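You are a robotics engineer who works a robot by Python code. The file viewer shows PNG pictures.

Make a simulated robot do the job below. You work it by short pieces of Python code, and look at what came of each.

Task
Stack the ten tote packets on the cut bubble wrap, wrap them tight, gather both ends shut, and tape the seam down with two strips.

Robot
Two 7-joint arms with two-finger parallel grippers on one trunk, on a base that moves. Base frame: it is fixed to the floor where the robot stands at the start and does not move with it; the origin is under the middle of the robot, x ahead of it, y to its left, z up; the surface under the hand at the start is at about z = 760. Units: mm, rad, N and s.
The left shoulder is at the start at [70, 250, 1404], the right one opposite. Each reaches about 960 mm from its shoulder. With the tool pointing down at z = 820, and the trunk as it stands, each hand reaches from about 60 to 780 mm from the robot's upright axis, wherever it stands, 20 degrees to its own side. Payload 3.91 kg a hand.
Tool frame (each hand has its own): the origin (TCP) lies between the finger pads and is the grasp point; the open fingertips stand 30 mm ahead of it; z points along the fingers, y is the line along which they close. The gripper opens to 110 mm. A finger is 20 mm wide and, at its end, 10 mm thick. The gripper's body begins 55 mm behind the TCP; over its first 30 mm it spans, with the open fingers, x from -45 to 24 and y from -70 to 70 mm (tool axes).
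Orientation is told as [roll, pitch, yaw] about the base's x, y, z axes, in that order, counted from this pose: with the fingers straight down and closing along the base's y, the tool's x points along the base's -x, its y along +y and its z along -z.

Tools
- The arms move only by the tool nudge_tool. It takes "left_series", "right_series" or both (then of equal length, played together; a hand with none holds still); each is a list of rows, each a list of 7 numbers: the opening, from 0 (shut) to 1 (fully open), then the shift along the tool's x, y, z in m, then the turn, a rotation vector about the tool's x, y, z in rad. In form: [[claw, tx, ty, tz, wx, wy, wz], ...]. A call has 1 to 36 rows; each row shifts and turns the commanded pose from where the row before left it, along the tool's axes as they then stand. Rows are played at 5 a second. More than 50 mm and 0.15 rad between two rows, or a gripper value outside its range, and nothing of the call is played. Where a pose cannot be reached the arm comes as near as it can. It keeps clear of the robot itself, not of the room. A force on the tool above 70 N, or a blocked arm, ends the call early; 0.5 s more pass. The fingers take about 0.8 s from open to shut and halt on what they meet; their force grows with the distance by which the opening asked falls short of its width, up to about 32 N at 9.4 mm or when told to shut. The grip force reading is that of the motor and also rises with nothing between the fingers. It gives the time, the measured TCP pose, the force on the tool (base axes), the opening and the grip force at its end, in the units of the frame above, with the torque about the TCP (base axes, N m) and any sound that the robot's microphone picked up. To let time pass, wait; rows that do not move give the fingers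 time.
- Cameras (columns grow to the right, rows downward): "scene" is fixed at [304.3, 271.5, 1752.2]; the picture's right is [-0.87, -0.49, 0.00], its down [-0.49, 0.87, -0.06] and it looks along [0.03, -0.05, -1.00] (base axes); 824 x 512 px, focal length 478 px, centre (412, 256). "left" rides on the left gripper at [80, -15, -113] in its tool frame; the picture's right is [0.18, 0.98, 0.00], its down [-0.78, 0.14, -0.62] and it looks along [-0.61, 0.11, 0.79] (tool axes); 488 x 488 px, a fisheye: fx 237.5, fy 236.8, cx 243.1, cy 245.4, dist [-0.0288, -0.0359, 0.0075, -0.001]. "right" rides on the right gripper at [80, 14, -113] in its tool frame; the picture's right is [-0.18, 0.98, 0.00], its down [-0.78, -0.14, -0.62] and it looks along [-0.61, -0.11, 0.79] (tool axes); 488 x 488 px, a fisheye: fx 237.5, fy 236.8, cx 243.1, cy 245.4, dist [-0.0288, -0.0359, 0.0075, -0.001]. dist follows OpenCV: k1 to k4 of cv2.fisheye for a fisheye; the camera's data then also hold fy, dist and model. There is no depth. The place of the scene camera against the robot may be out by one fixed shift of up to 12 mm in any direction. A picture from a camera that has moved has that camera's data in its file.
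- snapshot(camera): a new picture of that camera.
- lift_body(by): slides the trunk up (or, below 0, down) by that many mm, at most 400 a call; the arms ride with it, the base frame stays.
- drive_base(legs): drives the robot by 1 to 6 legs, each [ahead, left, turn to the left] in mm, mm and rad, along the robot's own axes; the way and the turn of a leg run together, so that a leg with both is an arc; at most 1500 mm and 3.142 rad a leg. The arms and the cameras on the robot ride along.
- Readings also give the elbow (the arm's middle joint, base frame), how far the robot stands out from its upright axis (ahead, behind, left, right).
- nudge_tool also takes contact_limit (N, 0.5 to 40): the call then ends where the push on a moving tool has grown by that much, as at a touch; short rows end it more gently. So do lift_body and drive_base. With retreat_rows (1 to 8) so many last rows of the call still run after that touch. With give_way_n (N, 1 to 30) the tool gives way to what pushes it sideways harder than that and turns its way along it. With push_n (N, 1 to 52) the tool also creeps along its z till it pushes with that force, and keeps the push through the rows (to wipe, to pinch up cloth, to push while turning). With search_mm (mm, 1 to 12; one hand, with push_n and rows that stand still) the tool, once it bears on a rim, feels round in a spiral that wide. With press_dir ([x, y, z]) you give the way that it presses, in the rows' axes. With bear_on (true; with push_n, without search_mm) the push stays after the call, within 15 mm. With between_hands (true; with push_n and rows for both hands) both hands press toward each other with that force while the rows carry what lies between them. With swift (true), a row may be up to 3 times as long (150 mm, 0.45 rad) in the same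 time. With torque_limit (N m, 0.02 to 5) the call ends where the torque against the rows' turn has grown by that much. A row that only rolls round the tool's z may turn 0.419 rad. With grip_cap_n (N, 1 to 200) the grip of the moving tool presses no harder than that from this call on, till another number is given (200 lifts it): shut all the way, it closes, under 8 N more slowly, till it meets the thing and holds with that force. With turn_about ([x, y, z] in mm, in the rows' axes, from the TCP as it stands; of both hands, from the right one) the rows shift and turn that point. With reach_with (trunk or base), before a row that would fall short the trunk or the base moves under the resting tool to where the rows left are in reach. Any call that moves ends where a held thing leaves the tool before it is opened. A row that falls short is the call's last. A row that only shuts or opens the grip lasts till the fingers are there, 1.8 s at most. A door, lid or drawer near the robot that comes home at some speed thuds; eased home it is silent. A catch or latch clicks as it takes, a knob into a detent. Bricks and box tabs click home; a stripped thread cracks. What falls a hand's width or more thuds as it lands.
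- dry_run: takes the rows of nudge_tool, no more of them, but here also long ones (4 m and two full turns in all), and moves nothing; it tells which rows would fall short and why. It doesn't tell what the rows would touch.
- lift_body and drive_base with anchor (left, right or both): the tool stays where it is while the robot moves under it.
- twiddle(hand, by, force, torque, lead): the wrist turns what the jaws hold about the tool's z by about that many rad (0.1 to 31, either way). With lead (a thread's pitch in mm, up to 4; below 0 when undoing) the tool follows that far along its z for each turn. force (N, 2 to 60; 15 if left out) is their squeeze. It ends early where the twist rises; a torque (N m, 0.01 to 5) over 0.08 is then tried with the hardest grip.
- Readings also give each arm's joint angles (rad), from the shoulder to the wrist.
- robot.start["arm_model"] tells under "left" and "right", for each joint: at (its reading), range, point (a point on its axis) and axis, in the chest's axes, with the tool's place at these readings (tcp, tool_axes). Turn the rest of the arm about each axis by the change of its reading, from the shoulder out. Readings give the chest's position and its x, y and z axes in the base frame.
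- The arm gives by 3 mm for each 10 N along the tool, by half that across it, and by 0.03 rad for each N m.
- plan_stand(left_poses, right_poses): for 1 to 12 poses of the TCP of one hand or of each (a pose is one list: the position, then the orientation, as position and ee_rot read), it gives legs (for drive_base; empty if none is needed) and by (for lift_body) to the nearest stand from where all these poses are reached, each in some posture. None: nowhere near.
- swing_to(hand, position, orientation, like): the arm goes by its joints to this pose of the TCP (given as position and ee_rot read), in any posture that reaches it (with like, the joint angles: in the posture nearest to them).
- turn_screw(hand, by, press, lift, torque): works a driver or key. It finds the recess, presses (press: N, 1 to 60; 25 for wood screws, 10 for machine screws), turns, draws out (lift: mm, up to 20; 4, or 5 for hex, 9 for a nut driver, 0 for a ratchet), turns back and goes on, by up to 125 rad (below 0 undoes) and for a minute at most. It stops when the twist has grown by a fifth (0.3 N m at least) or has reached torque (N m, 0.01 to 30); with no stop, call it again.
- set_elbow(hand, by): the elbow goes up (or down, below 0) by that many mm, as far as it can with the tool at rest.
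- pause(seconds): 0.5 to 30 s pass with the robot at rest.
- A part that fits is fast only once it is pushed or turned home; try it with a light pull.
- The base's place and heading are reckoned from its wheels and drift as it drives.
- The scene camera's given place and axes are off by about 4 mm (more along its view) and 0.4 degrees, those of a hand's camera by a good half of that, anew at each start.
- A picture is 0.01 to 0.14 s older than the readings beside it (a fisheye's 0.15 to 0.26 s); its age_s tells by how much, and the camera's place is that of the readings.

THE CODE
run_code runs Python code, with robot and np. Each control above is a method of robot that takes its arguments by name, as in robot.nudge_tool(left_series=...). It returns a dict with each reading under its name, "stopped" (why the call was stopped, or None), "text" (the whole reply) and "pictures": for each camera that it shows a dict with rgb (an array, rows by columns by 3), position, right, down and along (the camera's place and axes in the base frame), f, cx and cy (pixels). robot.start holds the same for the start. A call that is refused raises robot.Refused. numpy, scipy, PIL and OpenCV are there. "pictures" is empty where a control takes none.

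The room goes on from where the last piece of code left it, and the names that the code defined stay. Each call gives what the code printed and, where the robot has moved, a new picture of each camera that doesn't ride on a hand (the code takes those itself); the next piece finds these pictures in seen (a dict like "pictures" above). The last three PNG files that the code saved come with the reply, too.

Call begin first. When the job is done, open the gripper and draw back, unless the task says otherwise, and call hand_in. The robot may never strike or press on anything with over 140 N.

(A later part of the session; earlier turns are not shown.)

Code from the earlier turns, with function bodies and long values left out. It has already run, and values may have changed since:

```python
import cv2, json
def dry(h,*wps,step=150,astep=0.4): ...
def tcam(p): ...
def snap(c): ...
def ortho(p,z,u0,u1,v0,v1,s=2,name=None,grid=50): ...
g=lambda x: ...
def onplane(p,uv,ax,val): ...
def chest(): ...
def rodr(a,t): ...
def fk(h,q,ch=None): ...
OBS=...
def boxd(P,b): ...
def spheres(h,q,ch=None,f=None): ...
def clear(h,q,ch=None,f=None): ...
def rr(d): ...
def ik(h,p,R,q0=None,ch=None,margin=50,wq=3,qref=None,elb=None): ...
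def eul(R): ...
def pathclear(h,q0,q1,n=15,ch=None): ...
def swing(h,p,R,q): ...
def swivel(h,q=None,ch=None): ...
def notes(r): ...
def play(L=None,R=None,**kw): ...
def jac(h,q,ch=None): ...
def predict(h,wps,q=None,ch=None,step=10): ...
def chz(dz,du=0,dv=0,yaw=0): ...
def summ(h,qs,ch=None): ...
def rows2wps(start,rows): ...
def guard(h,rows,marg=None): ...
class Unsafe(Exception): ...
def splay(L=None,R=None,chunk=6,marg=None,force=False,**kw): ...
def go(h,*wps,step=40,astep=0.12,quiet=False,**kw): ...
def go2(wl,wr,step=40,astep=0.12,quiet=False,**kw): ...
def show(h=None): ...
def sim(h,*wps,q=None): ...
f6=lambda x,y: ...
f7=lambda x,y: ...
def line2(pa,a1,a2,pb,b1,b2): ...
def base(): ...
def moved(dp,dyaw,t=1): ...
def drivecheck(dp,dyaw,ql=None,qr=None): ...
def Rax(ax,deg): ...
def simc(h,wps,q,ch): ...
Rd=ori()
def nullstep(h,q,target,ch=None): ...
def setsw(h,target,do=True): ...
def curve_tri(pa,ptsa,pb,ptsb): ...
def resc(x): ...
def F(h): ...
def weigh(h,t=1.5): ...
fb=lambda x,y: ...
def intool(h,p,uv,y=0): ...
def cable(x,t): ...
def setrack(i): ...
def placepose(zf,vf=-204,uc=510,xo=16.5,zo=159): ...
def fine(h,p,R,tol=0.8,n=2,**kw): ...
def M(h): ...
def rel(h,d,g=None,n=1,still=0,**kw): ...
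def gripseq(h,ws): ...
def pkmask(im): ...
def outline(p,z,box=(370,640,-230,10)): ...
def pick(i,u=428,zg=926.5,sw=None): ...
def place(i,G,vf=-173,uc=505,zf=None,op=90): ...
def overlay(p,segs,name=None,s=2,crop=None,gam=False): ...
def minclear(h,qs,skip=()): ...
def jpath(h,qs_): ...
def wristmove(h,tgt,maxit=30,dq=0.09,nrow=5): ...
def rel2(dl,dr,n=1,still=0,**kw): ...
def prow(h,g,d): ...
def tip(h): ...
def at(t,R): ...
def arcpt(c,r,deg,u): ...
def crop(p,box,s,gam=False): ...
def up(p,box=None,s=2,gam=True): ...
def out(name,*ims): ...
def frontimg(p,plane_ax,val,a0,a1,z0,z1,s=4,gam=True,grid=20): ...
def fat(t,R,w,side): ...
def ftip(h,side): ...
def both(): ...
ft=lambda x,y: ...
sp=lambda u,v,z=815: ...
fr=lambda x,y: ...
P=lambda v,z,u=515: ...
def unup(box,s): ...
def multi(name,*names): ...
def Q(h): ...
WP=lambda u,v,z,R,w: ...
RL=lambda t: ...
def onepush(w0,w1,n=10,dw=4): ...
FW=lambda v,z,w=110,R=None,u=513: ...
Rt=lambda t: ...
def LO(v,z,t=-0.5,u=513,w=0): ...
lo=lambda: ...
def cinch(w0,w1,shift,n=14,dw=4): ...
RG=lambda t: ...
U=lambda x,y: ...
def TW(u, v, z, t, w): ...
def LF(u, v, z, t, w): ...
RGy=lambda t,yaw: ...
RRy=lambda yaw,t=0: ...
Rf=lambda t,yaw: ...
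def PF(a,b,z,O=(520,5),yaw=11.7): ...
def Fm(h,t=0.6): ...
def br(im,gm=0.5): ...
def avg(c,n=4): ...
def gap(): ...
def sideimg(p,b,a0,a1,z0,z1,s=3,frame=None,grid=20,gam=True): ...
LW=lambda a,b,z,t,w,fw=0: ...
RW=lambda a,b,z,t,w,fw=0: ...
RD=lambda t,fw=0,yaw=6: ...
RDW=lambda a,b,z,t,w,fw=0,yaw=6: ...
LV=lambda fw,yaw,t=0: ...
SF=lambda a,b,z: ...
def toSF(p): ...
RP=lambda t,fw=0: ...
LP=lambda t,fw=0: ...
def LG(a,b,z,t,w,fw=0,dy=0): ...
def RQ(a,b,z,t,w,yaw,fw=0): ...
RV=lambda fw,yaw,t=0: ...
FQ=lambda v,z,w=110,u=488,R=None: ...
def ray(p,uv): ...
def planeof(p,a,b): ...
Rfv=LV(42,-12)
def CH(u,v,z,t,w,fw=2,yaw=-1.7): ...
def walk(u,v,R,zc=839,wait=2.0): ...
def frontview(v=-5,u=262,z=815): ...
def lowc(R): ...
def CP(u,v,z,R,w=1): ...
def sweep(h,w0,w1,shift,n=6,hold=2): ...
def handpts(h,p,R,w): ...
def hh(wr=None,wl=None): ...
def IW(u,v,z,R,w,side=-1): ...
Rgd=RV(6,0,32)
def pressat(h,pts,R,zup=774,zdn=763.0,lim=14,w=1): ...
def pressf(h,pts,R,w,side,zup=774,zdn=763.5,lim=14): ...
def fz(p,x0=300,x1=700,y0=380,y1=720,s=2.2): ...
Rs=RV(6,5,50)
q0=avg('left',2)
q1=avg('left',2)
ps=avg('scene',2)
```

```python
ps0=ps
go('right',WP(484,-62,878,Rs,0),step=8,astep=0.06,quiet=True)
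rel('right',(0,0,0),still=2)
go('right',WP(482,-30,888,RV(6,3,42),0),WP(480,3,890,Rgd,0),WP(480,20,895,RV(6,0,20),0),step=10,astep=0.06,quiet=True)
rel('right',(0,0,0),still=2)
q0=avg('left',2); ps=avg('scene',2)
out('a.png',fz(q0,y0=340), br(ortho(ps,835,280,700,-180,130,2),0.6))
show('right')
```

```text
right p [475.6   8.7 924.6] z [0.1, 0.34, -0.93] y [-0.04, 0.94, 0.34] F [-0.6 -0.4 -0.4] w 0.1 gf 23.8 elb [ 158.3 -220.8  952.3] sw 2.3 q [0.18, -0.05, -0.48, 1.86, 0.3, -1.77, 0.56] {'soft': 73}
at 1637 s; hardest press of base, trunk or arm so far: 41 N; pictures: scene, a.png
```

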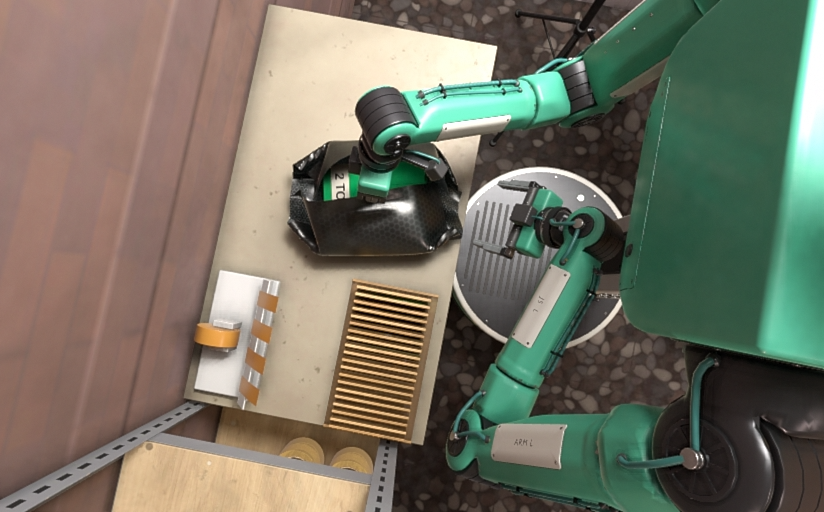

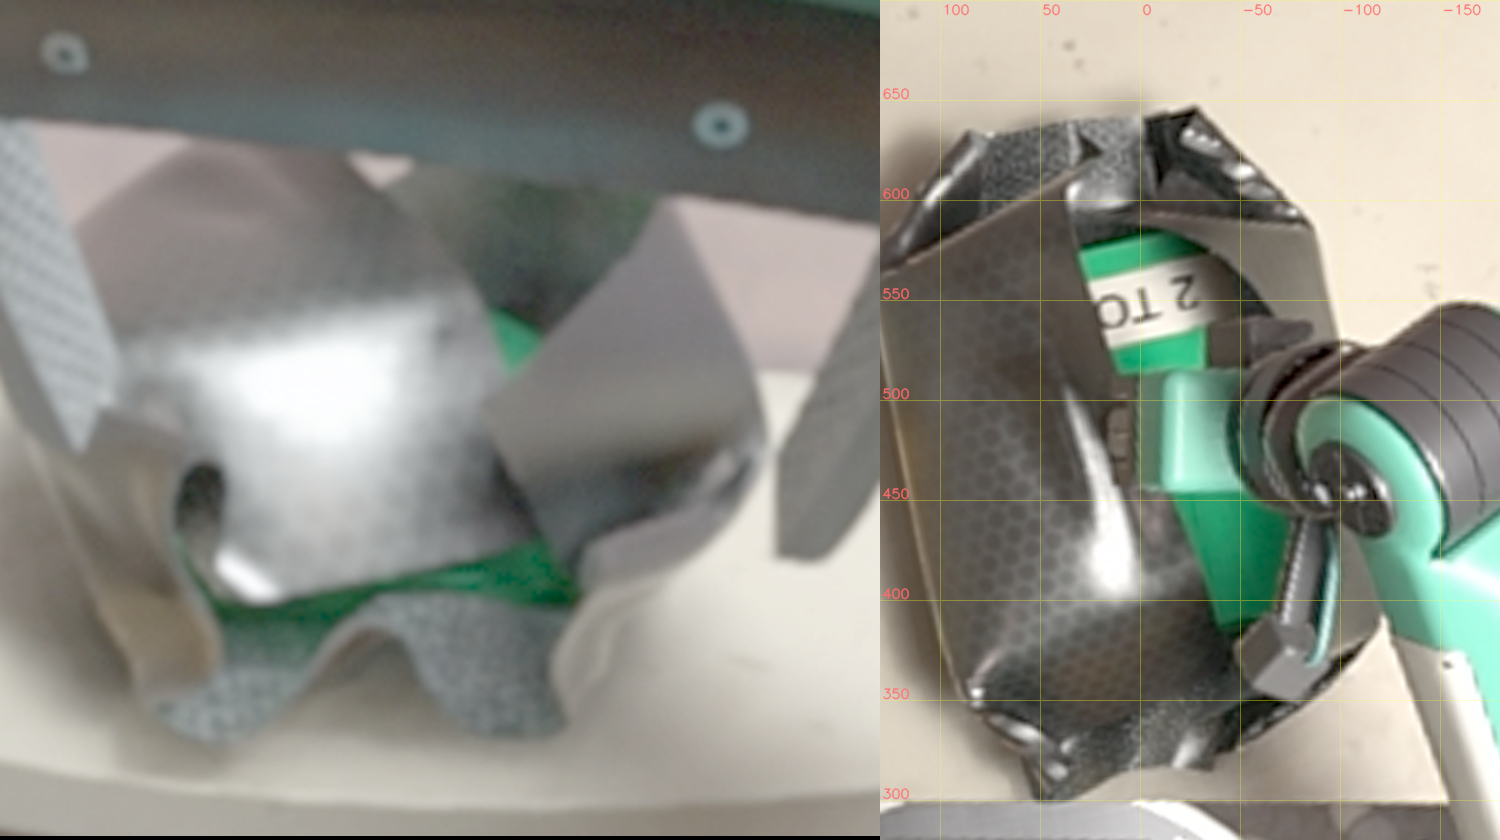

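```python
R20=RV(10,0,20)
go('right',WP(480,-20,900,R20,0),WP(480,-35,950,R20,0),step=12,astep=0.06,quiet=True)
go('right',WP(490,-150,950,RV(10,8,45),0),step=25,astep=0.1,quiet=True)
rel('right',(0,0,0),still=2)
q0=avg('left',2); ps=avg('scene',2); pr=avg('right',2)
out('a.png',fz(q0,y0=340), br(ortho(ps,835,280,700,-180,160,2),0.6))
out('b.png',br(up(pr),0.7))
show('right')
```

```text
right p [ 487.4 -173.2  970. ] z [0.02, 0.72, -0.7] y [-0.22, 0.68, 0.7] F [ 0.2 -0.2  0. ] w 0.1 gf 23.9 elb [ 143.5 -374.4  966.3] sw 21.7 q [0.14, 0.32, -0.1, 1.91, 1.14, -1.7, 0.23] {'soft': 21}
at 1645 s; hardest press of base, trunk or arm so far: 41 N; pictures: scene, a.png, b.png
```

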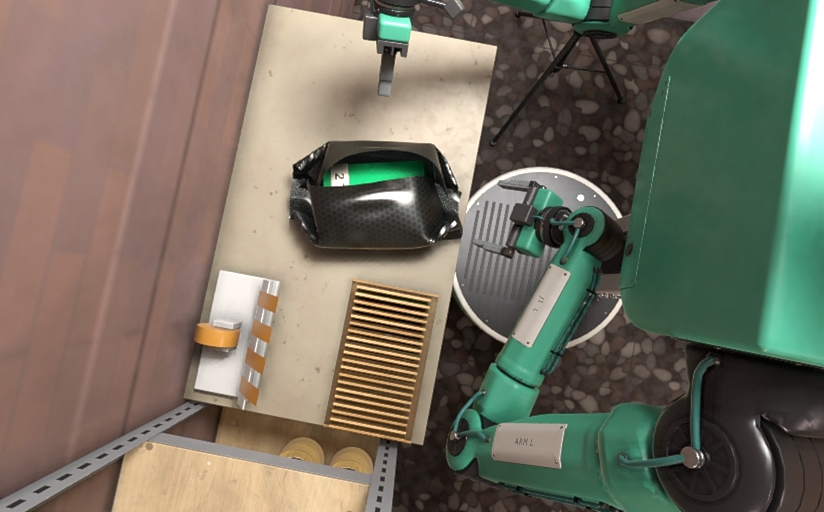

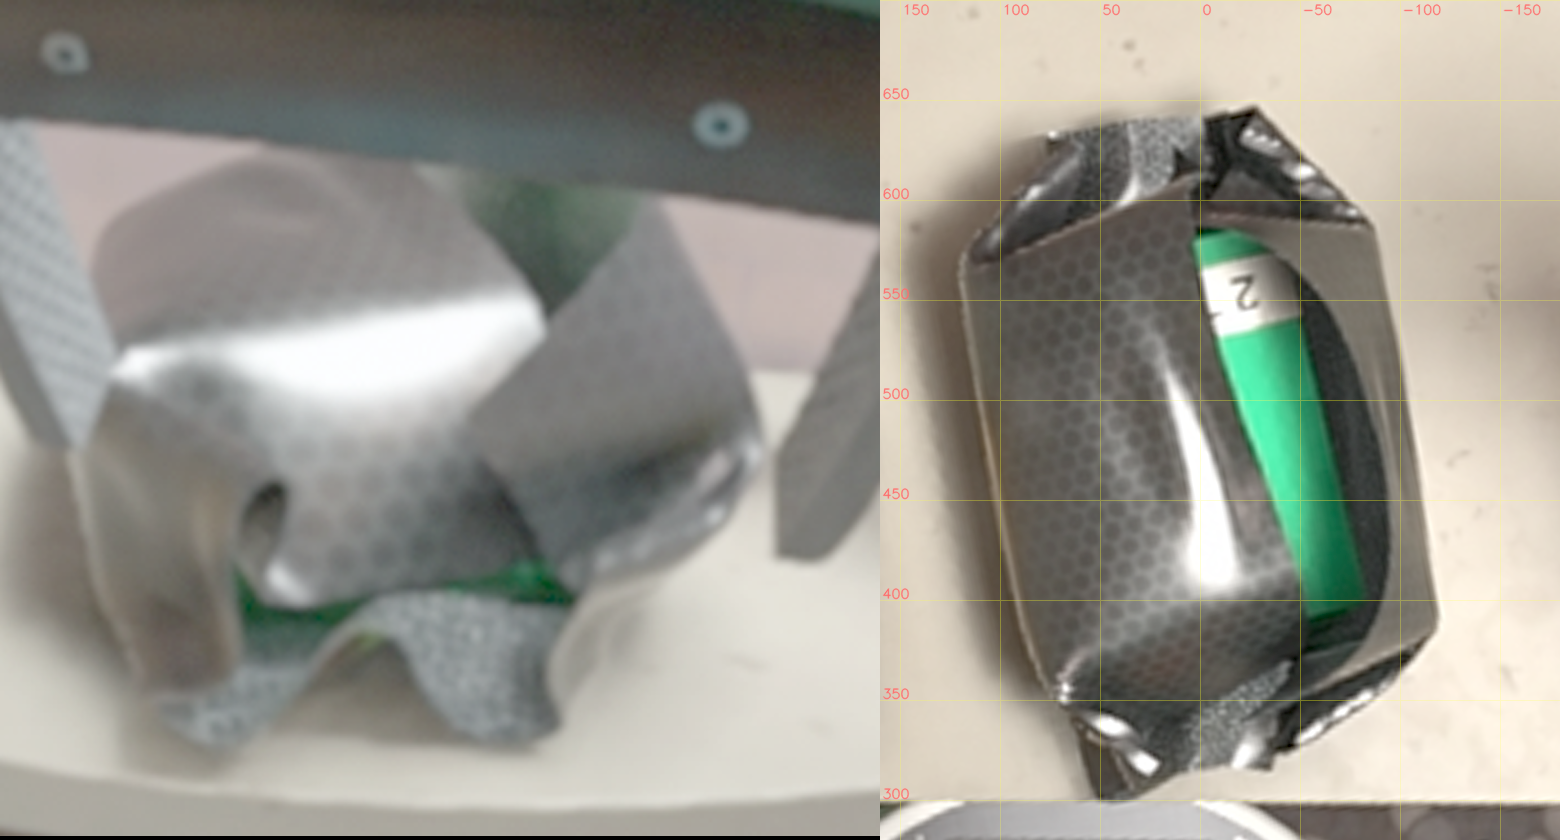

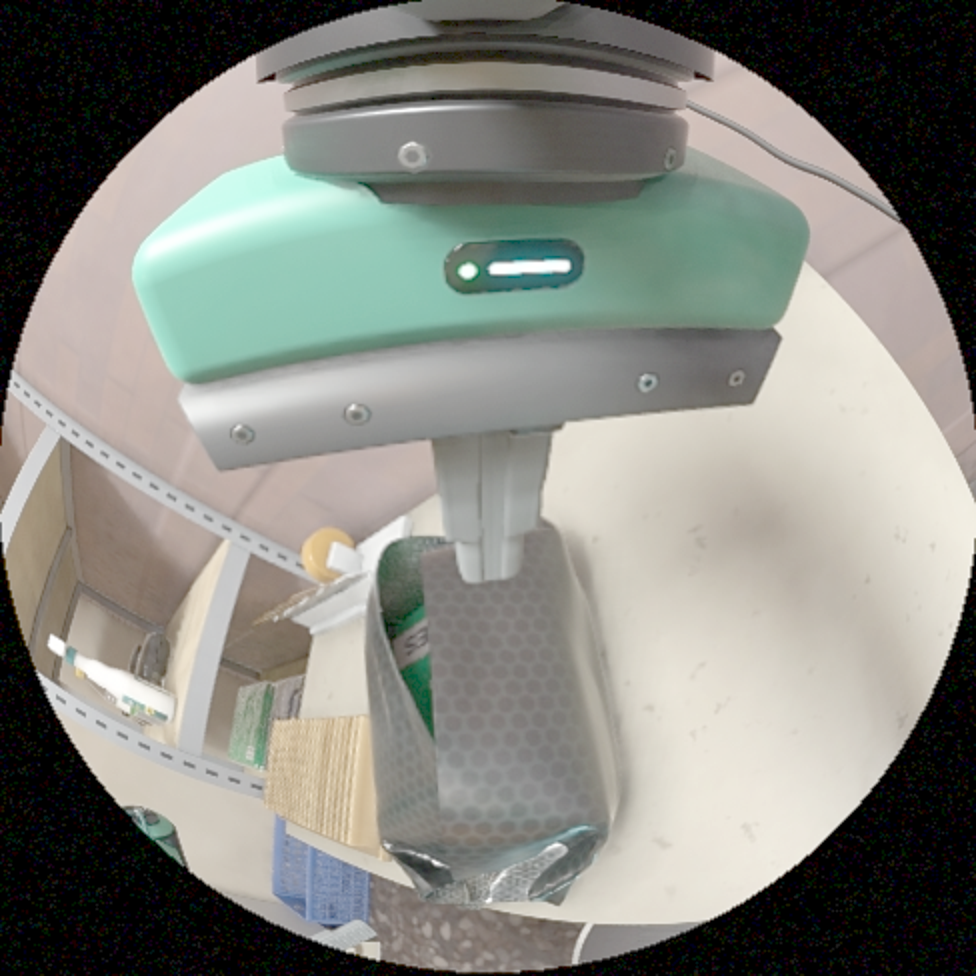

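```python
setsw('right',4)
show('right')
w=WP(660,-50,915,RV(5,8,25),110)
sim('right',WP(600,-130,950,RV(10,8,40),110),w)
```

```text
right swivel 11.4 dz -17.8
right p [ 487.7 -171.7  969.4] z [0.02, 0.72, -0.7] y [-0.22, 0.68, 0.7] F [-0.4  0.6 -0.2] w 0.1 gf 23.8 elb [ 141.8 -322.7  954.1] sw 11.4 q [0.14, 0.18, 0.02, 1.91, 1.03, -1.84, 0.16] {'soft': 48}
right {'wall': 102, 'soft': 48, 'soft2': 89, 'cable': 91} lim [1.29, 0.42, 2.24, 0.6, 1.83, 0.17, 2.75] q [0.61, 0.02, -0.33, 1.29, 0.63, -1.69, 0.25] elb [ 313.4 -253.8 1023.5] 12.2
at 1645 s; hardest press of base, trunk or arm so far: 41 N; pictures: scene
```

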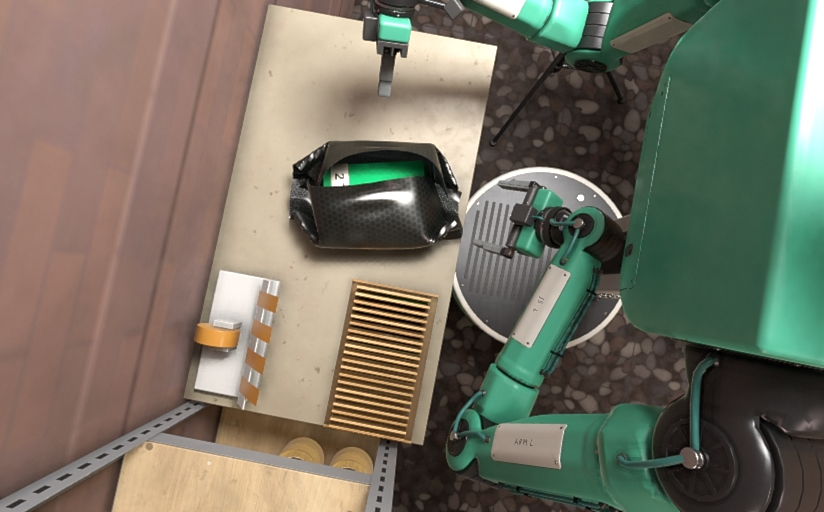

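```python
w=WP(690,-20,890,RV(5,8,20),110)
sim('right',WP(620,-130,950,RV(10,8,40),110),WP(690,-60,930,RV(5,8,25),110),w)
go('right',WP(620,-130,950,RV(10,8,40),110),WP(690,-60,930,RV(5,8,25),110),w)
pr=avg('right',3)
out('a.png',br(up(pr),0.7), br(ortho(pr,820,520,700,-120,130,3.5),0.6))
```

```text
right {'wall': 72, 'soft': 48, 'soft2': 89, 'cable': 73} lim [1.29, 0.36, 2.17, 0.6, 1.83, 0.17, 2.75] q [0.7, -0.04, -0.4, 1.09, 0.54, -1.59, 0.25] elb [ 339.5 -227.7 1046.6] 13.5
right p [688.7 -30.7 919.1] z [0.04, 0.35, -0.93] y [-0.16, 0.92, 0.34] F [-0.6  0.1 -0.6] w 110.0 gf 0.0 elb [ 345.3 -250.2 1045.7] sw 20.1 q [0.71, 0.02, -0.49, 1.13, 0.64, -1.57, 0.31] {'wall': 77, 'soft': 72}
at 1649 s; hardest press of base, trunk or arm so far: 41 N; pictures: scene, a.png
```

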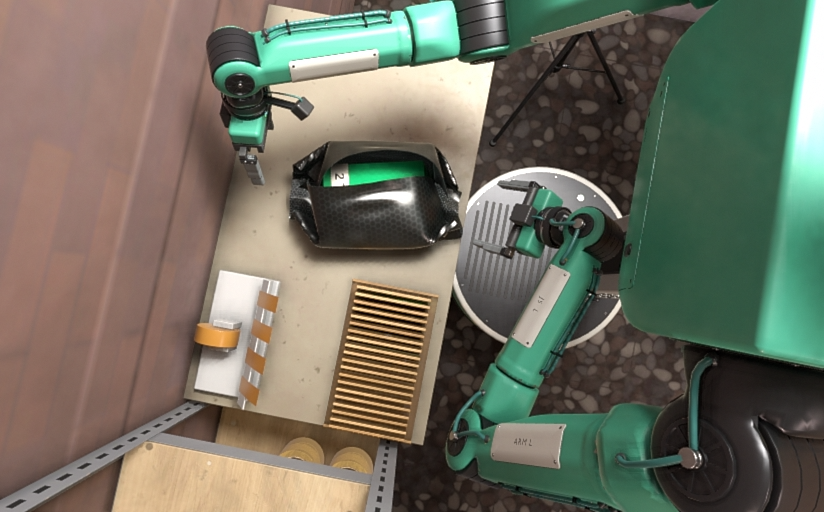

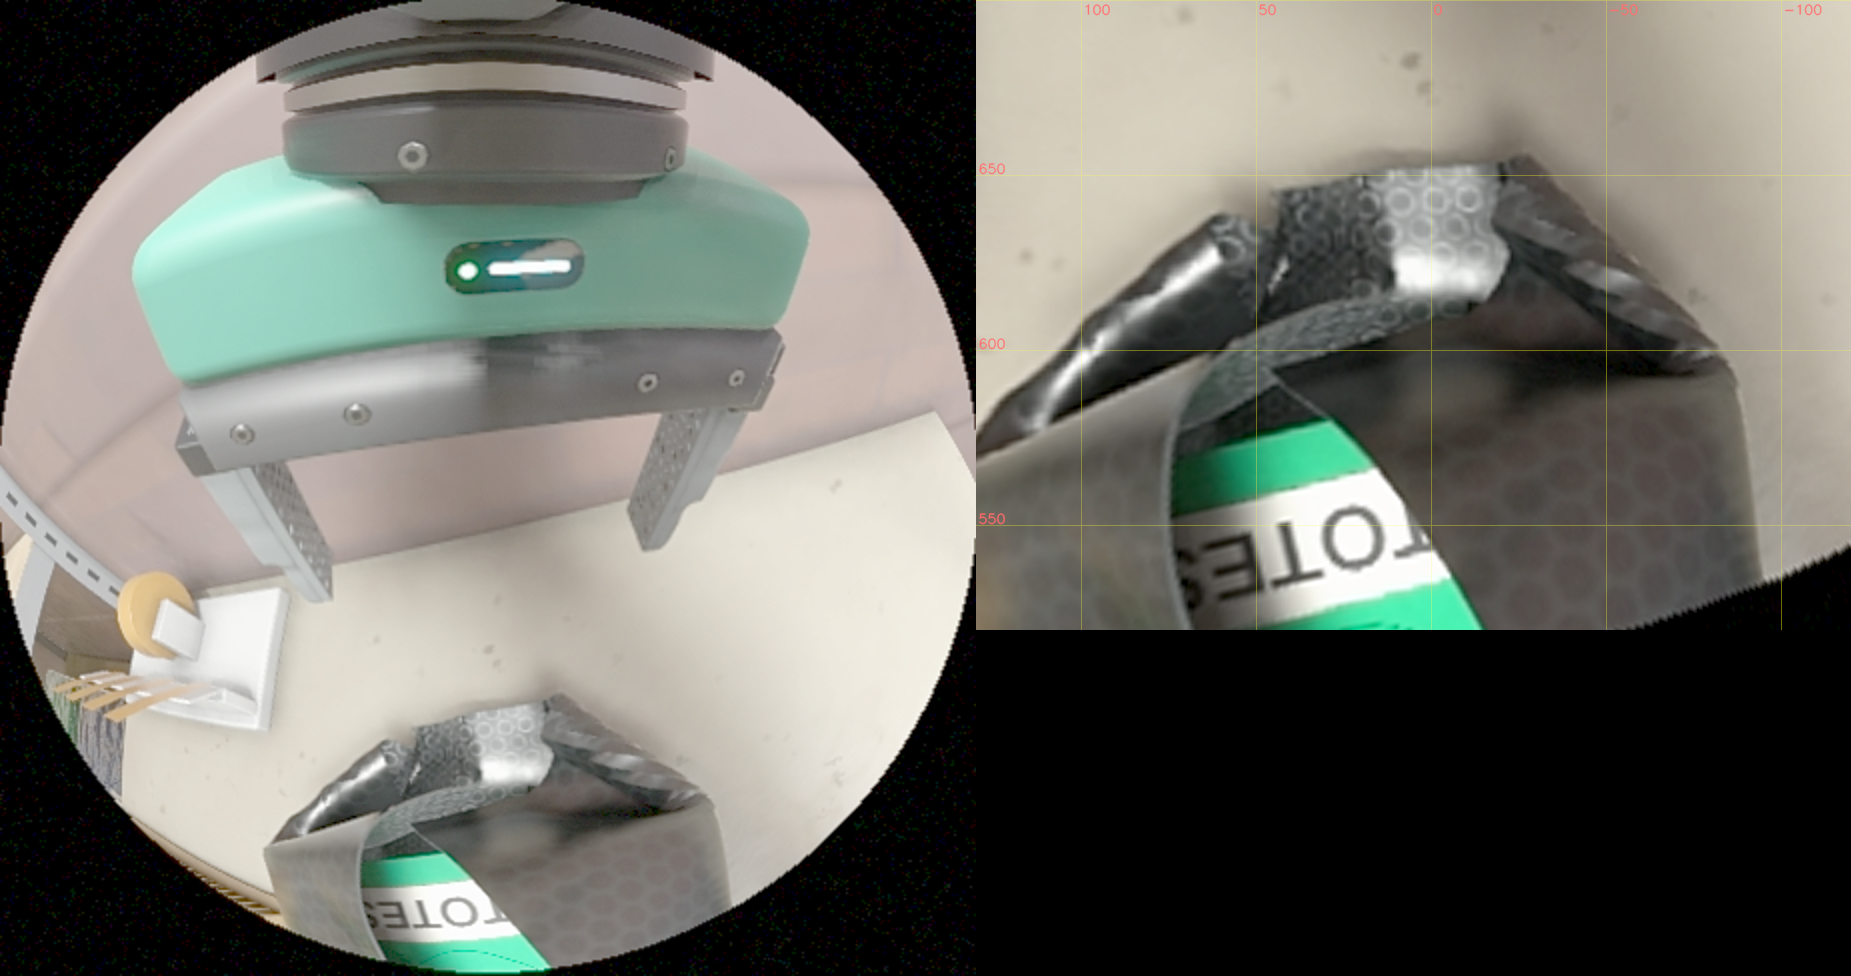

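```python
prf=pr
go('left',WP(262,-20,905,LV(45,-12),110),quiet=True)
q0=avg('left',3); ps=avg('scene',3)
print(ps['position'],q0['position'],prf['position'])
ims=[br(ortho(ps,z,330,660,-120,130,1.8),0.6) for z in (890,)]+[br(ortho(prf,z,330,660,-120,130,1.8),0.6) for z in (860,890)]
out('a.png',*ims)
out('b.png',fz(q0,y0=380,y1=760))
```

```text
[ 375.   160.2 1752.2] [106.8  -2.3 951.3] [ 604.3  -69.2 1023.1]
at 1650 s; hardest press of base, trunk or arm so far: 41 N; pictures: scene, a.png, b.png
```

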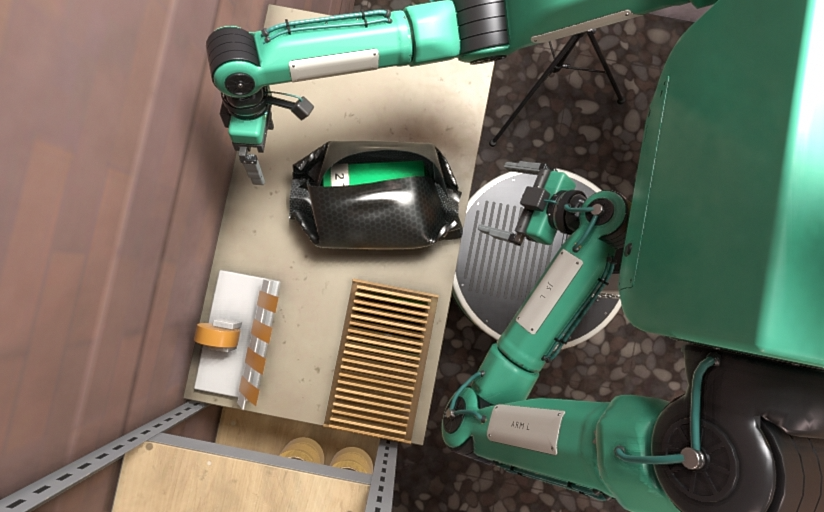

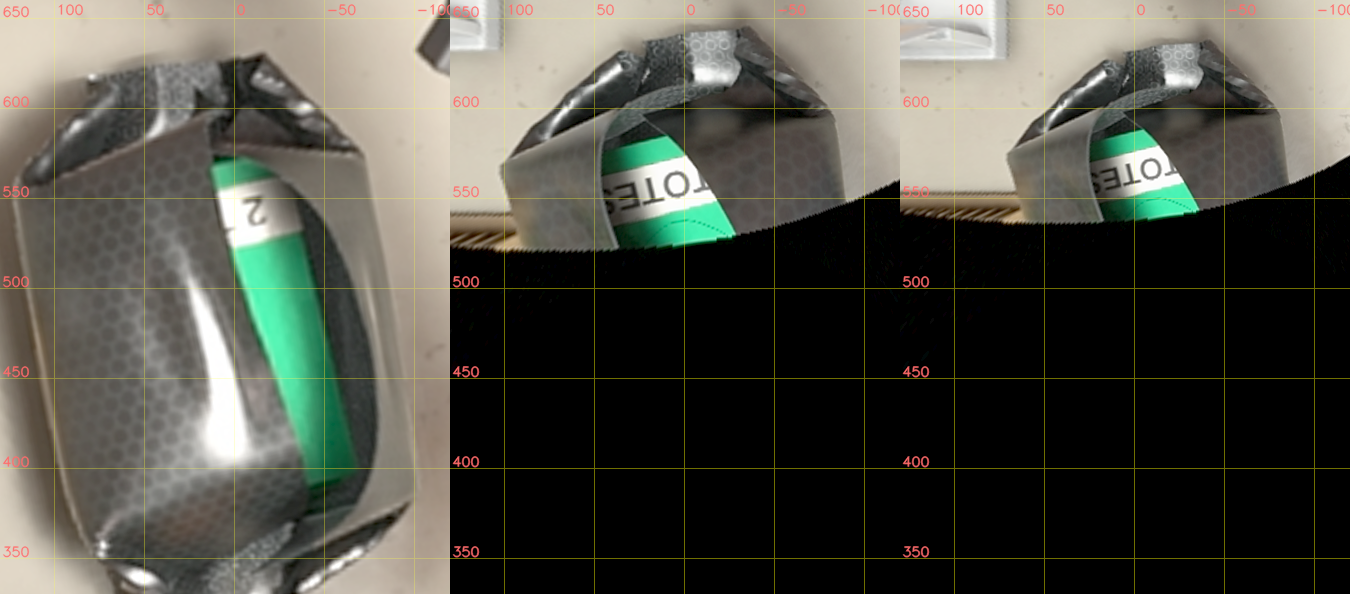

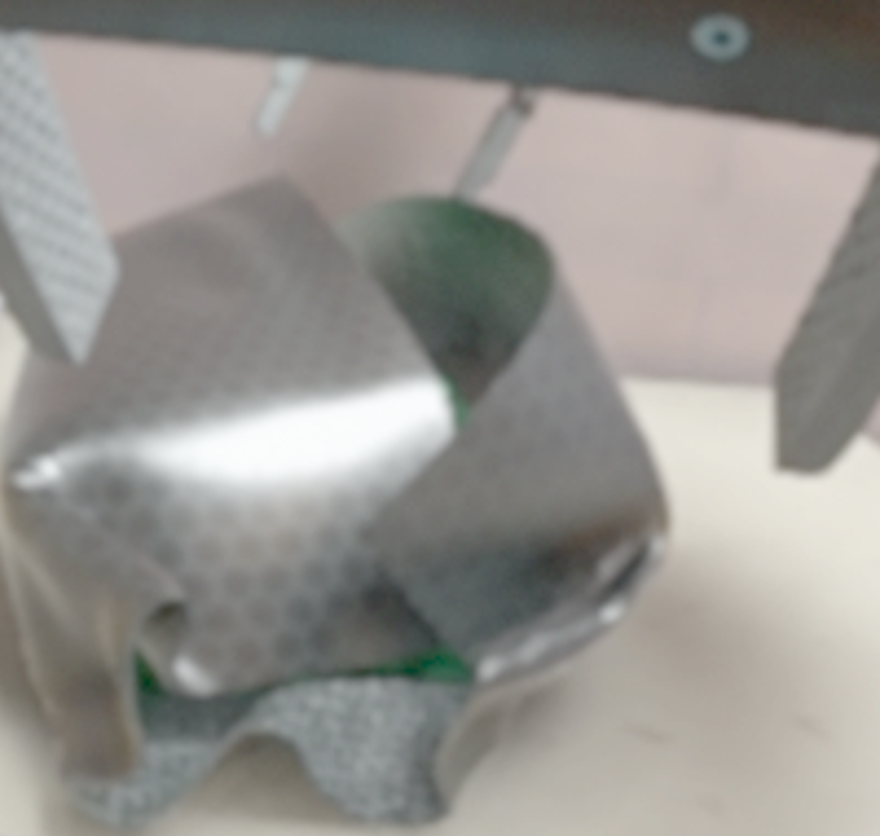

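```python
Rp=Rax('y',-12)@Rax('x',4)@Rax('z',45)@Rd
ws=[WP(680,-50,935,RV(8,15,15),34),WP(600,-50,935,Rp,34),WP(566,-30,905,Rp,34)]
sim('right',*ws,WP(571,-29,866,Rp,34))
go('right',*ws)
pr=avg('right',2)
out('a.png',br(up(pr),0.7))
```

```text
right {'wall': 77, 'soft': 72, 'soft2': 91, 'cable': 85} lim [1.7, 0.42, 1.71, 0.83, 2.22, 0.26, 2.69] q [0.55, 0.21, -0.86, 1.61, 0.43, -1.62, 0.07] elb [ 285.9 -317.7 1008.8] 34.7
right p [561.3 -32.  934.7] z [0.21, 0.06, -0.98] y [-0.7, 0.71, -0.1] F [-0.3  0.1 -0.1] w 33.9 gf 0.0 elb [ 293.6 -319.1 1015.4] sw 34.4 q [0.57, 0.21, -0.84, 1.69, 0.45, -1.72, 0.09] {'soft': 72}
at 1653 s; hardest press of base, trunk or arm so far: 41 N; pictures: scene, a.png
```

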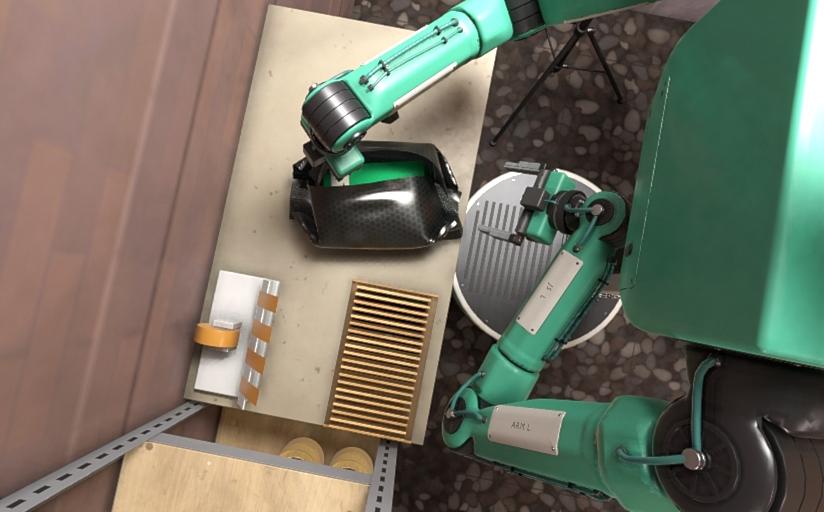

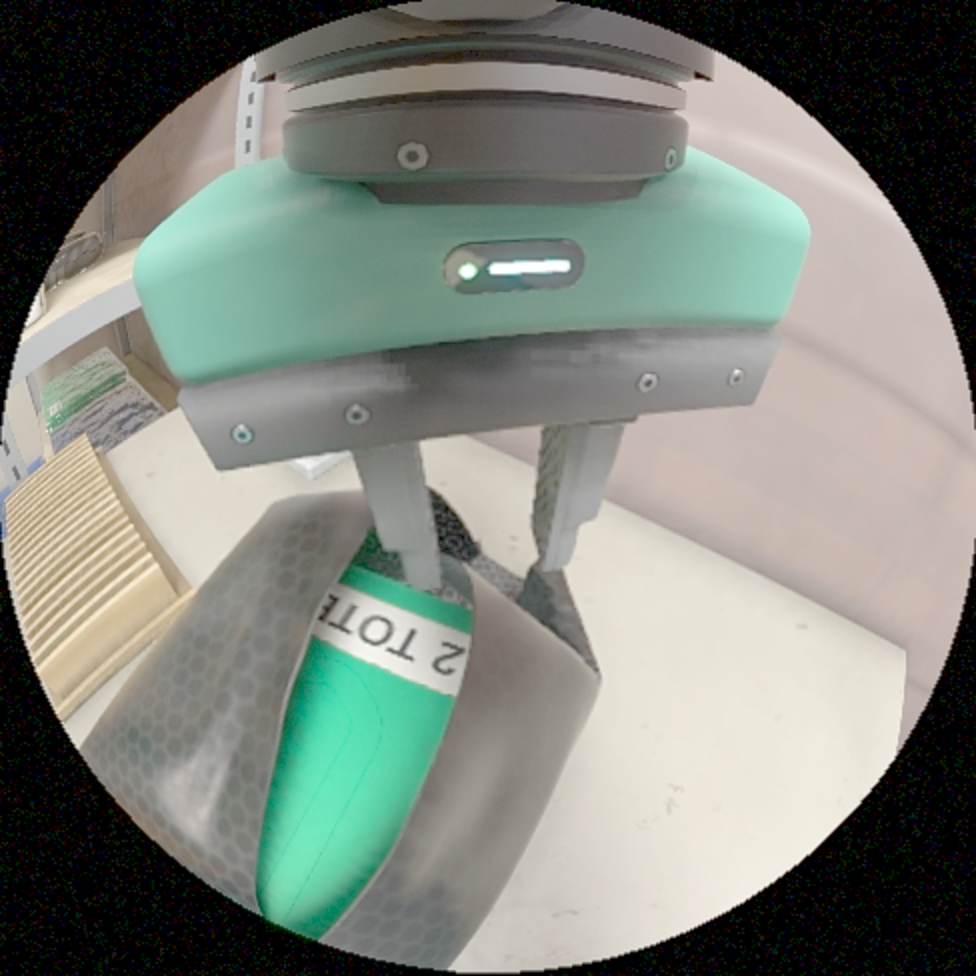

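```python
go('right',WP(571,-28,860,Rp,34),step=10,quiet=True,contact_limit=6)
pr0=snap('right')
gripseq('right',[0,0,0])
show('right')
pr=snap('right')
out('a.png',br(up(pr0),0.7)[300:800,200:800],br(up(pr),0.7)[300:800,200:800])
```

```text
right p [565.5 -30.2 889.8] z [0.2, 0.08, -0.98] y [-0.71, 0.7, -0.09] F [-0.2  0.7 -0.1] w 4.2 gf 10.4 elb [ 281.4 -316.3 1005.5] sw 34.5 q [0.53, 0.21, -0.86, 1.61, 0.43, -1.61, 0.07] {'soft': 71}
at 1661 s; hardest press of base, trunk or arm so far: 41 N; pictures: scene, a.png
```

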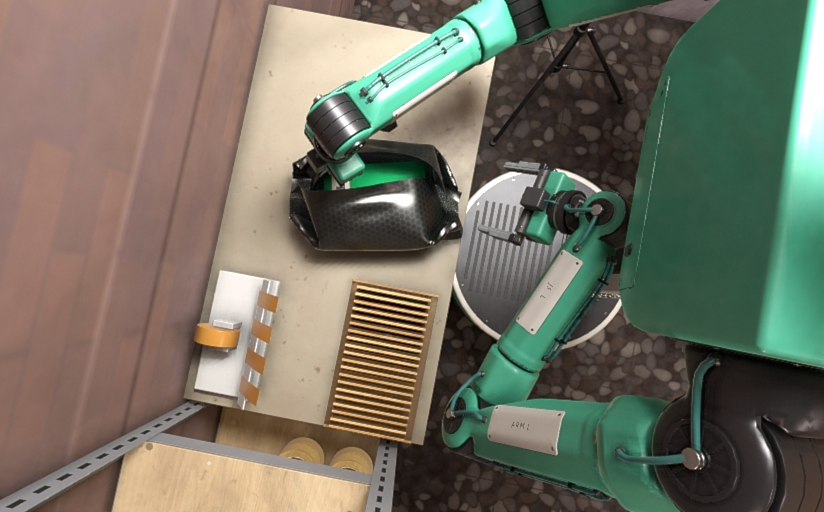

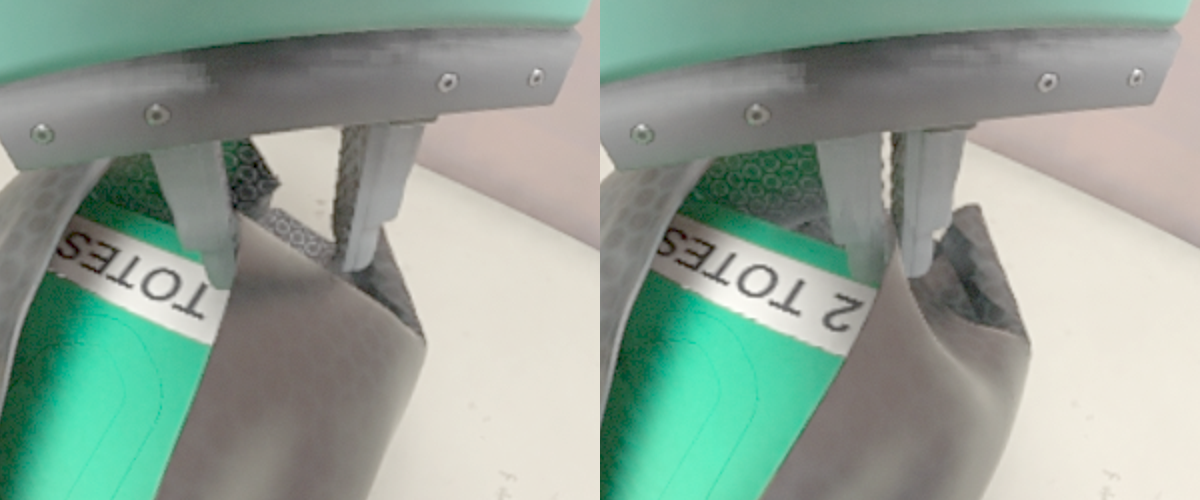

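```python
go('right',WP(574,-50,875,Rp,0),WP(578,-78,880,Rp,0),step=8,quiet=True)
show('right')
ps=avg('scene',2); pr=snap('right'); q0=snap('left')
out('a.png',br(up(pr),0.7)[300:900,100:800], br(ortho(ps,850,280,700,-180,160,2),0.6))
out('b.png',fz(q0,y0=380,y1=760))
```

```text
right p [570.4 -79.  909.5] z [0.21, 0.07, -0.98] y [-0.7, 0.71, -0.1] F [ 0.6 -0.7 -0.5] w 4.2 gf 10.5 elb [ 275.1 -352.6 1013.6] sw 37.1 q [0.53, 0.3, -0.8, 1.68, 0.48, -1.65, 0.03] {'soft': 65, 'cable': 60}
at 1663 s; hardest press of base, trunk or arm so far: 41 N; pictures: scene, a.png, b.png
```

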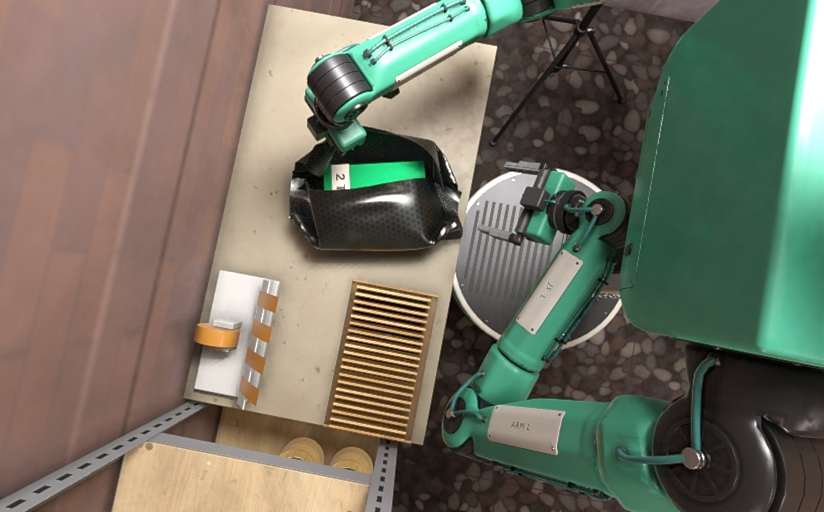

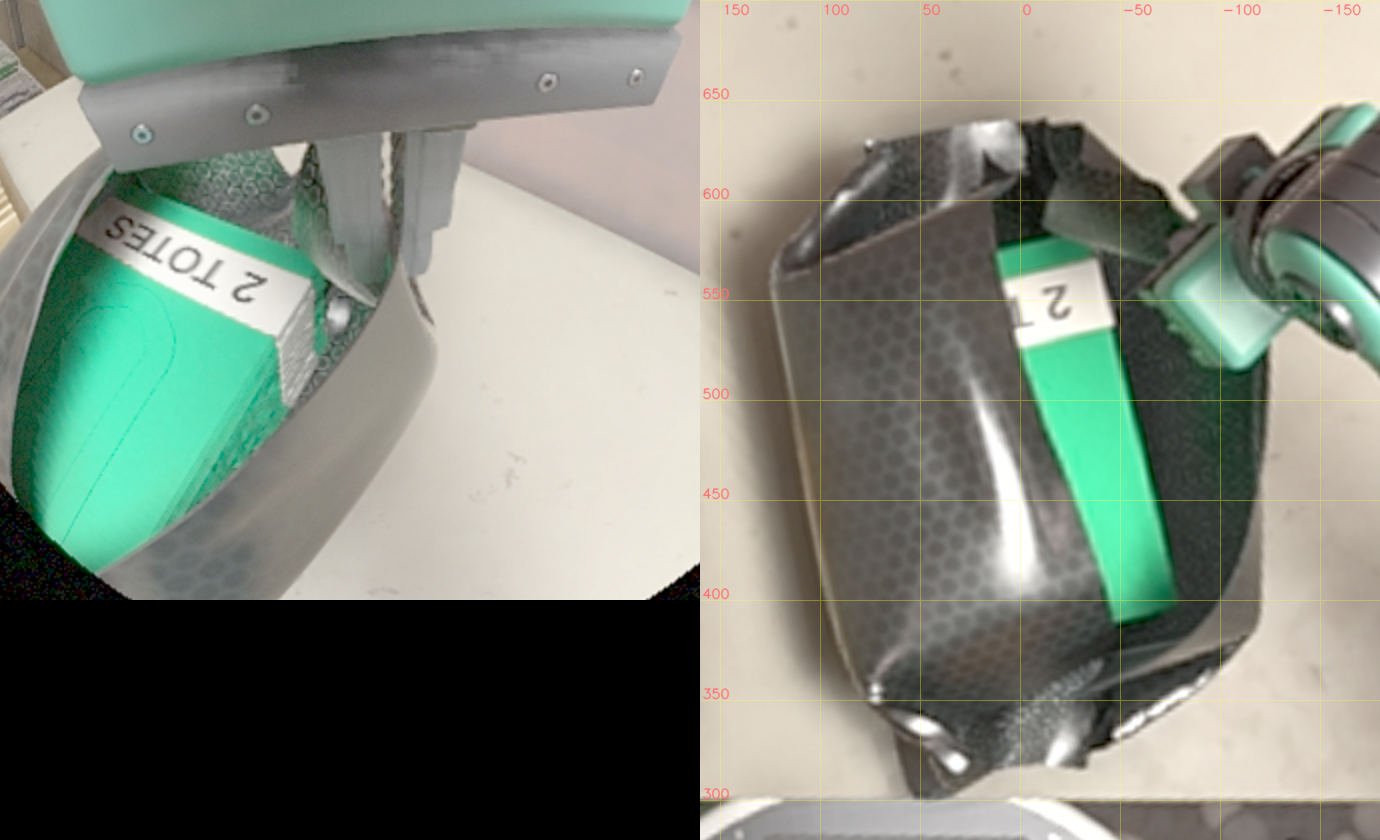

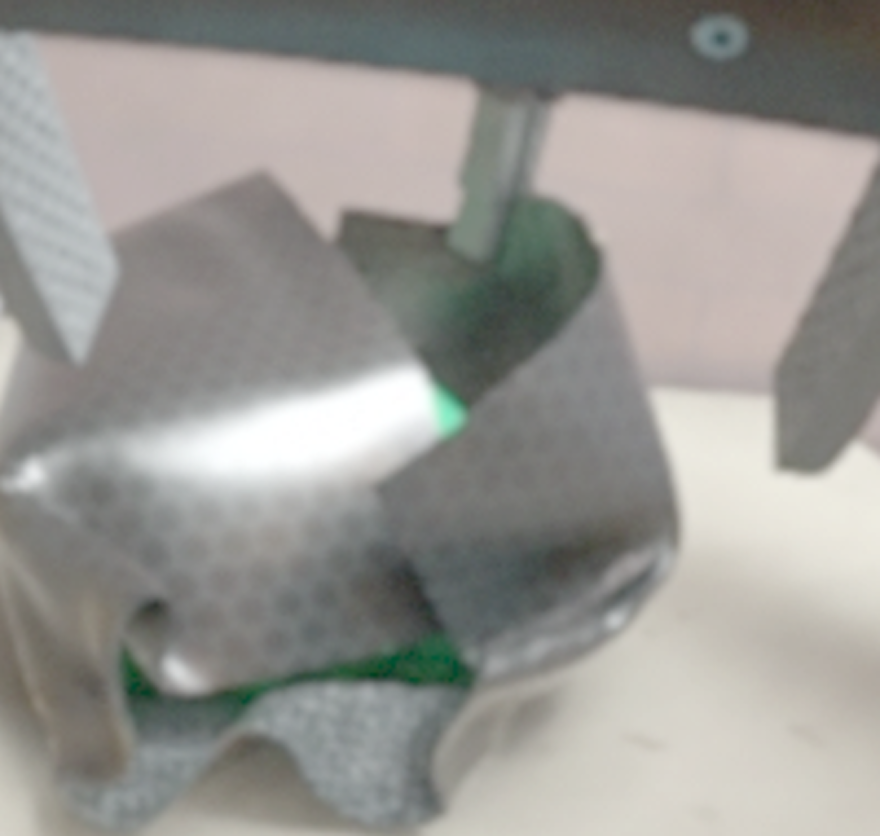

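```python
Rp2=Rax('y',-12)@Rax('x',8)@Rax('z',15)@Rd
go('right',WP(580,-82,880,Rp2,0),step=8,astep=0.1,quiet=True)
Rl=LV(6,12,42)
ws=[WP(300,90,930,LV(35,-5,10),50),WP(420,150,930,LV(15,8,30),50),WP(490,140,890,Rl,50)]
sim('left',*ws,IW(500,84,806,Rl,50,1))
setsw('left',22)
sim('left',*ws,IW(500,84,806,Rl,50,1))
```

```text
left {'post1': -21, 'board': 75, 'board2': 73, 'rack': 75, 'divid': 75, 'bottle': 46, 'tape': 90} lim [1.58, 0.71, 0.74, 0.01, 1.58, 0.16, 1.43] q [0.79, 0.74, -1.53, 1.74, 1.1, -0.49, 1.14] elb [ 288.1  505.3 1126.4] 83.8
left swivel 25.2 dz -14.5
left {'post1': -11, 'board': 82, 'board2': 98, 'rack': 75, 'divid': 75, 'bottle': 63, 'tape': 90} lim [1.5, 0.73, 0.82, 0.01, 1.59, 0.2, 1.51] q [0.7, 0.74, -1.39, 1.74, 1.1, -0.56, 1.07] elb [ 269.7  503.2 1106.5] 78.3
at 1666 s; hardest press of base, trunk or arm so far: 41 N; pictures: scene
```

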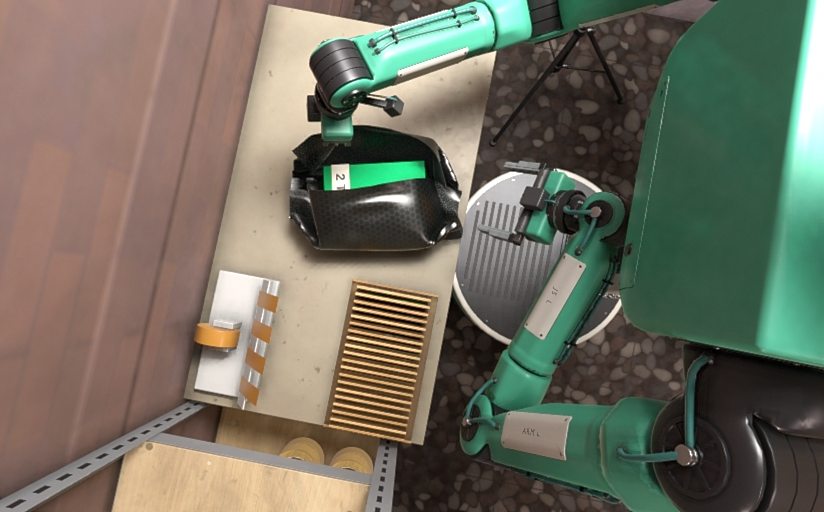

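```python
for ws in ([WP(330,40,895,LV(28,-5,0),50),WP(430,100,890,LV(12,8,15),50),WP(500,135,885,Rl,50)],
           [WP(300,40,870,LV(30,-5,0),50),WP(360,120,870,LV(15,5,5),50),WP(480,145,880,LV(8,12,20),50),WP(500,135,880,Rl,50)]):
    for k in range(1,len(ws)+1): sim('left',*ws[:k])
    sim('left',*ws,IW(500,84,806,Rl,50,1)); print()
```

```text
left {'post1': 81, 'board': 88} lim [1.5, 0.73, 0.82, 0.22, 2.35, 0.2, 1.6] q [0.4, 0.46, -1.42, 2.28, -0.01, -1.77, 1.36] elb [ 215.4  409.8 1005.5] 39.2
left {'post1': 52, 'board': 81, 'bottle': 115} lim [1.5, 0.73, 0.82, 0.22, 2.26, 0.2, 1.6] q [0.46, 0.67, -1.05, 2.14, 0.6, -1.42, 1.28] elb [ 221.8  483.5 1055.5] 55.8
left {'post1': 24, 'board': 81, 'bottle': 106, 'tape': 93} lim [1.5, 0.73, 0.82, 0.22, 1.66, 0.2, 1.6] q [0.39, 0.83, -0.88, 1.89, 1.21, -0.85, 0.82] elb [ 188.8  532.8 1086.1] 66.8
left {'post1': 28, 'board': 75, 'rack': 75, 'divid': 75, 'bottle': 110, 'tape': 88} lim [1.5, 0.73, 0.82, 0.22, 1.66, 0.2, 1.6] q [0.38, 0.63, -0.95, 1.74, 1.05, -0.8, 0.85] elb [ 203.6  473.1 1038.4] 57.9

left {'post1': 95, 'board': 101} lim [1.5, 0.73, 0.82, 0.25, 2.35, 0.2, 1.58] q [0.36, 0.48, -1.52, 2.26, -0.14, -1.73, 1.42] elb [ 196.5  415.2 1000.4] 35.4
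left {'post1': 72, 'board': 93} lim [1.5, 0.73, 0.82, 0.23, 2.35, 0.2, 1.58] q [0.42, 0.69, -1.22, 2.26, 0.38, -1.57, 1.39] elb [ 203.8  490.3 1052.1] 54.9
left {'post1': 29, 'board': 93, 'bottle': 100} lim [1.5, 0.73, 0.82, 0.23, 2.03, 0.2, 1.58] q [0.51, 0.77, -1.01, 2.0, 0.83, -1.23, 1.19] elb [ 224.   516.5 1087.4] 64.4
left {'post1': 21, 'board': 81, 'bottle': 102, 'tape': 92} lim [1.5, 0.73, 0.82, 0.23, 1.65, 0.2, 1.58] q [0.42, 0.84, -0.92, 1.88, 1.21, -0.82, 0.83] elb [ 192.9  535.3 1090.9] 68.4
left {'post1': 21, 'board': 74, 'rack': 75, 'divid': 75, 'bottle': 102, 'tape': 86} lim [1.5, 0.73, 0.82, 0.23, 1.65, 0.2, 1.58] q [0.41, 0.65, -0.99, 1.74, 1.05, -0.78, 0.87] elb [ 208.9  476.9 1043.7] 59.6
at 1666 s; hardest press of base, trunk or arm so far: 41 N; pictures: none, as the robot has not moved
```

```python
go('left',WP(330,40,895,LV(28,-5,0),50),WP(400,70,890,LV(15,3,5),50))
setsw('left',8); show('left')
ws=[WP(450,115,888,LV(12,8,18),50),WP(500,135,882,Rl,50)]
sim('left',*ws,IW(500,84,806,Rl,50,1))
```

```text
left p [390.4  72.6 920.6] z [0.26, -0.08, -0.96] y [-0.04, 1.0, -0.09] F [-0.8 -0.2 -0.3] w 49.9 gf 0.0 elb [ 229.8  431.3 1023.4] sw 46.3 q [0.44, 0.52, -1.14, 2.18, 0.4, -1.69, 1.3] {'post1': 59, 'board': 75}
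left swivel 12.0 dz -78.9
left p [391.5  73.2 920.1] z [0.26, -0.08, -0.96] y [-0.04, 1.0, -0.09] F [-0.1 -0.7 -1.4] w 49.9 gf 0.1 elb [ 92.6 318.6 946.2] sw 12.0 q [0.02, 0.2, -0.66, 2.18, 0.06, -1.81, 0.76] {}
left {'rack': 75, 'divid': 75, 'tape': 88} lim [1.17, 0.54, 1.9, 0.34, 1.98, 0.19, 2.24] q [0.03, 0.14, -0.24, 1.74, 0.76, -1.32, 0.4] elb [ 98.3 299.3 945.6] 10.9
at 1670 s; hardest press of base, trunk or arm so far: 41 N; pictures: scene
```

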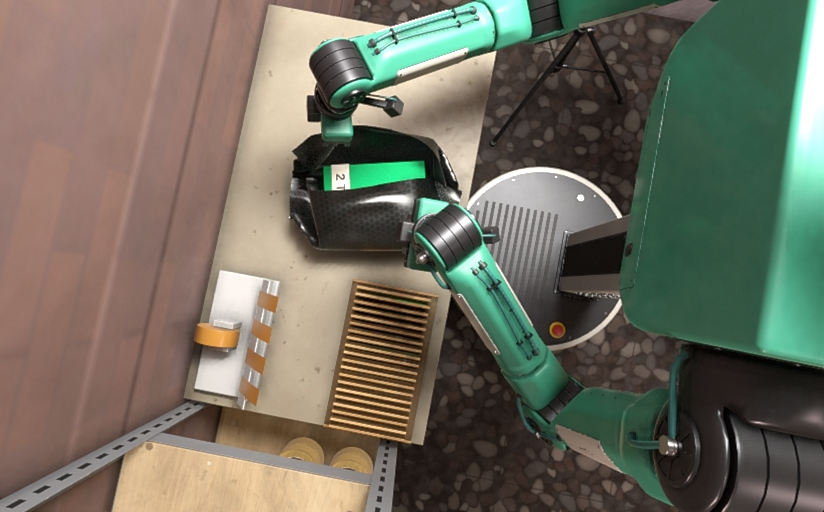

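```python
go('left',*ws,quiet=True)
go('left',IW(503,128,835,Rl,50,1),step=8,quiet=True)
print(ftip('left',1),ftip('left',-1))
pl0=snap('left')
go('left',IW(505,105,818,Rl,50,1),step=5,quiet=True)
show('left'); print(ftip('left',1),ftip('left',-1))
ps=avg('scene',2); pl=snap('left')
out('a.png',br(up(pl0),0.7)[300:900,100:900],br(up(pl),0.7)[300:900,100:900])
out('b.png',br(ortho(ps,850,280,700,-180,160,2),0.6))
```

```text
[505.1 128.1 834.4] [509.5  90.8 867.4]
left p [499.1 103.9 857.6] z [0.21, -0.64, -0.74] y [-0.08, 0.74, -0.67] F [-0.9  0.2  0.8] w 49.9 gf 0.1 elb [101.9 309.9 945.8] sw 13.1 q [0.03, 0.17, -0.21, 1.78, 0.8, -1.36, 0.41] {}
[503.3 103.2 818.8] [507.5  66.2 852.1]
at 1676 s; hardest press of base, trunk or arm so far: 41 N; pictures: scene, a.png, b.png
```

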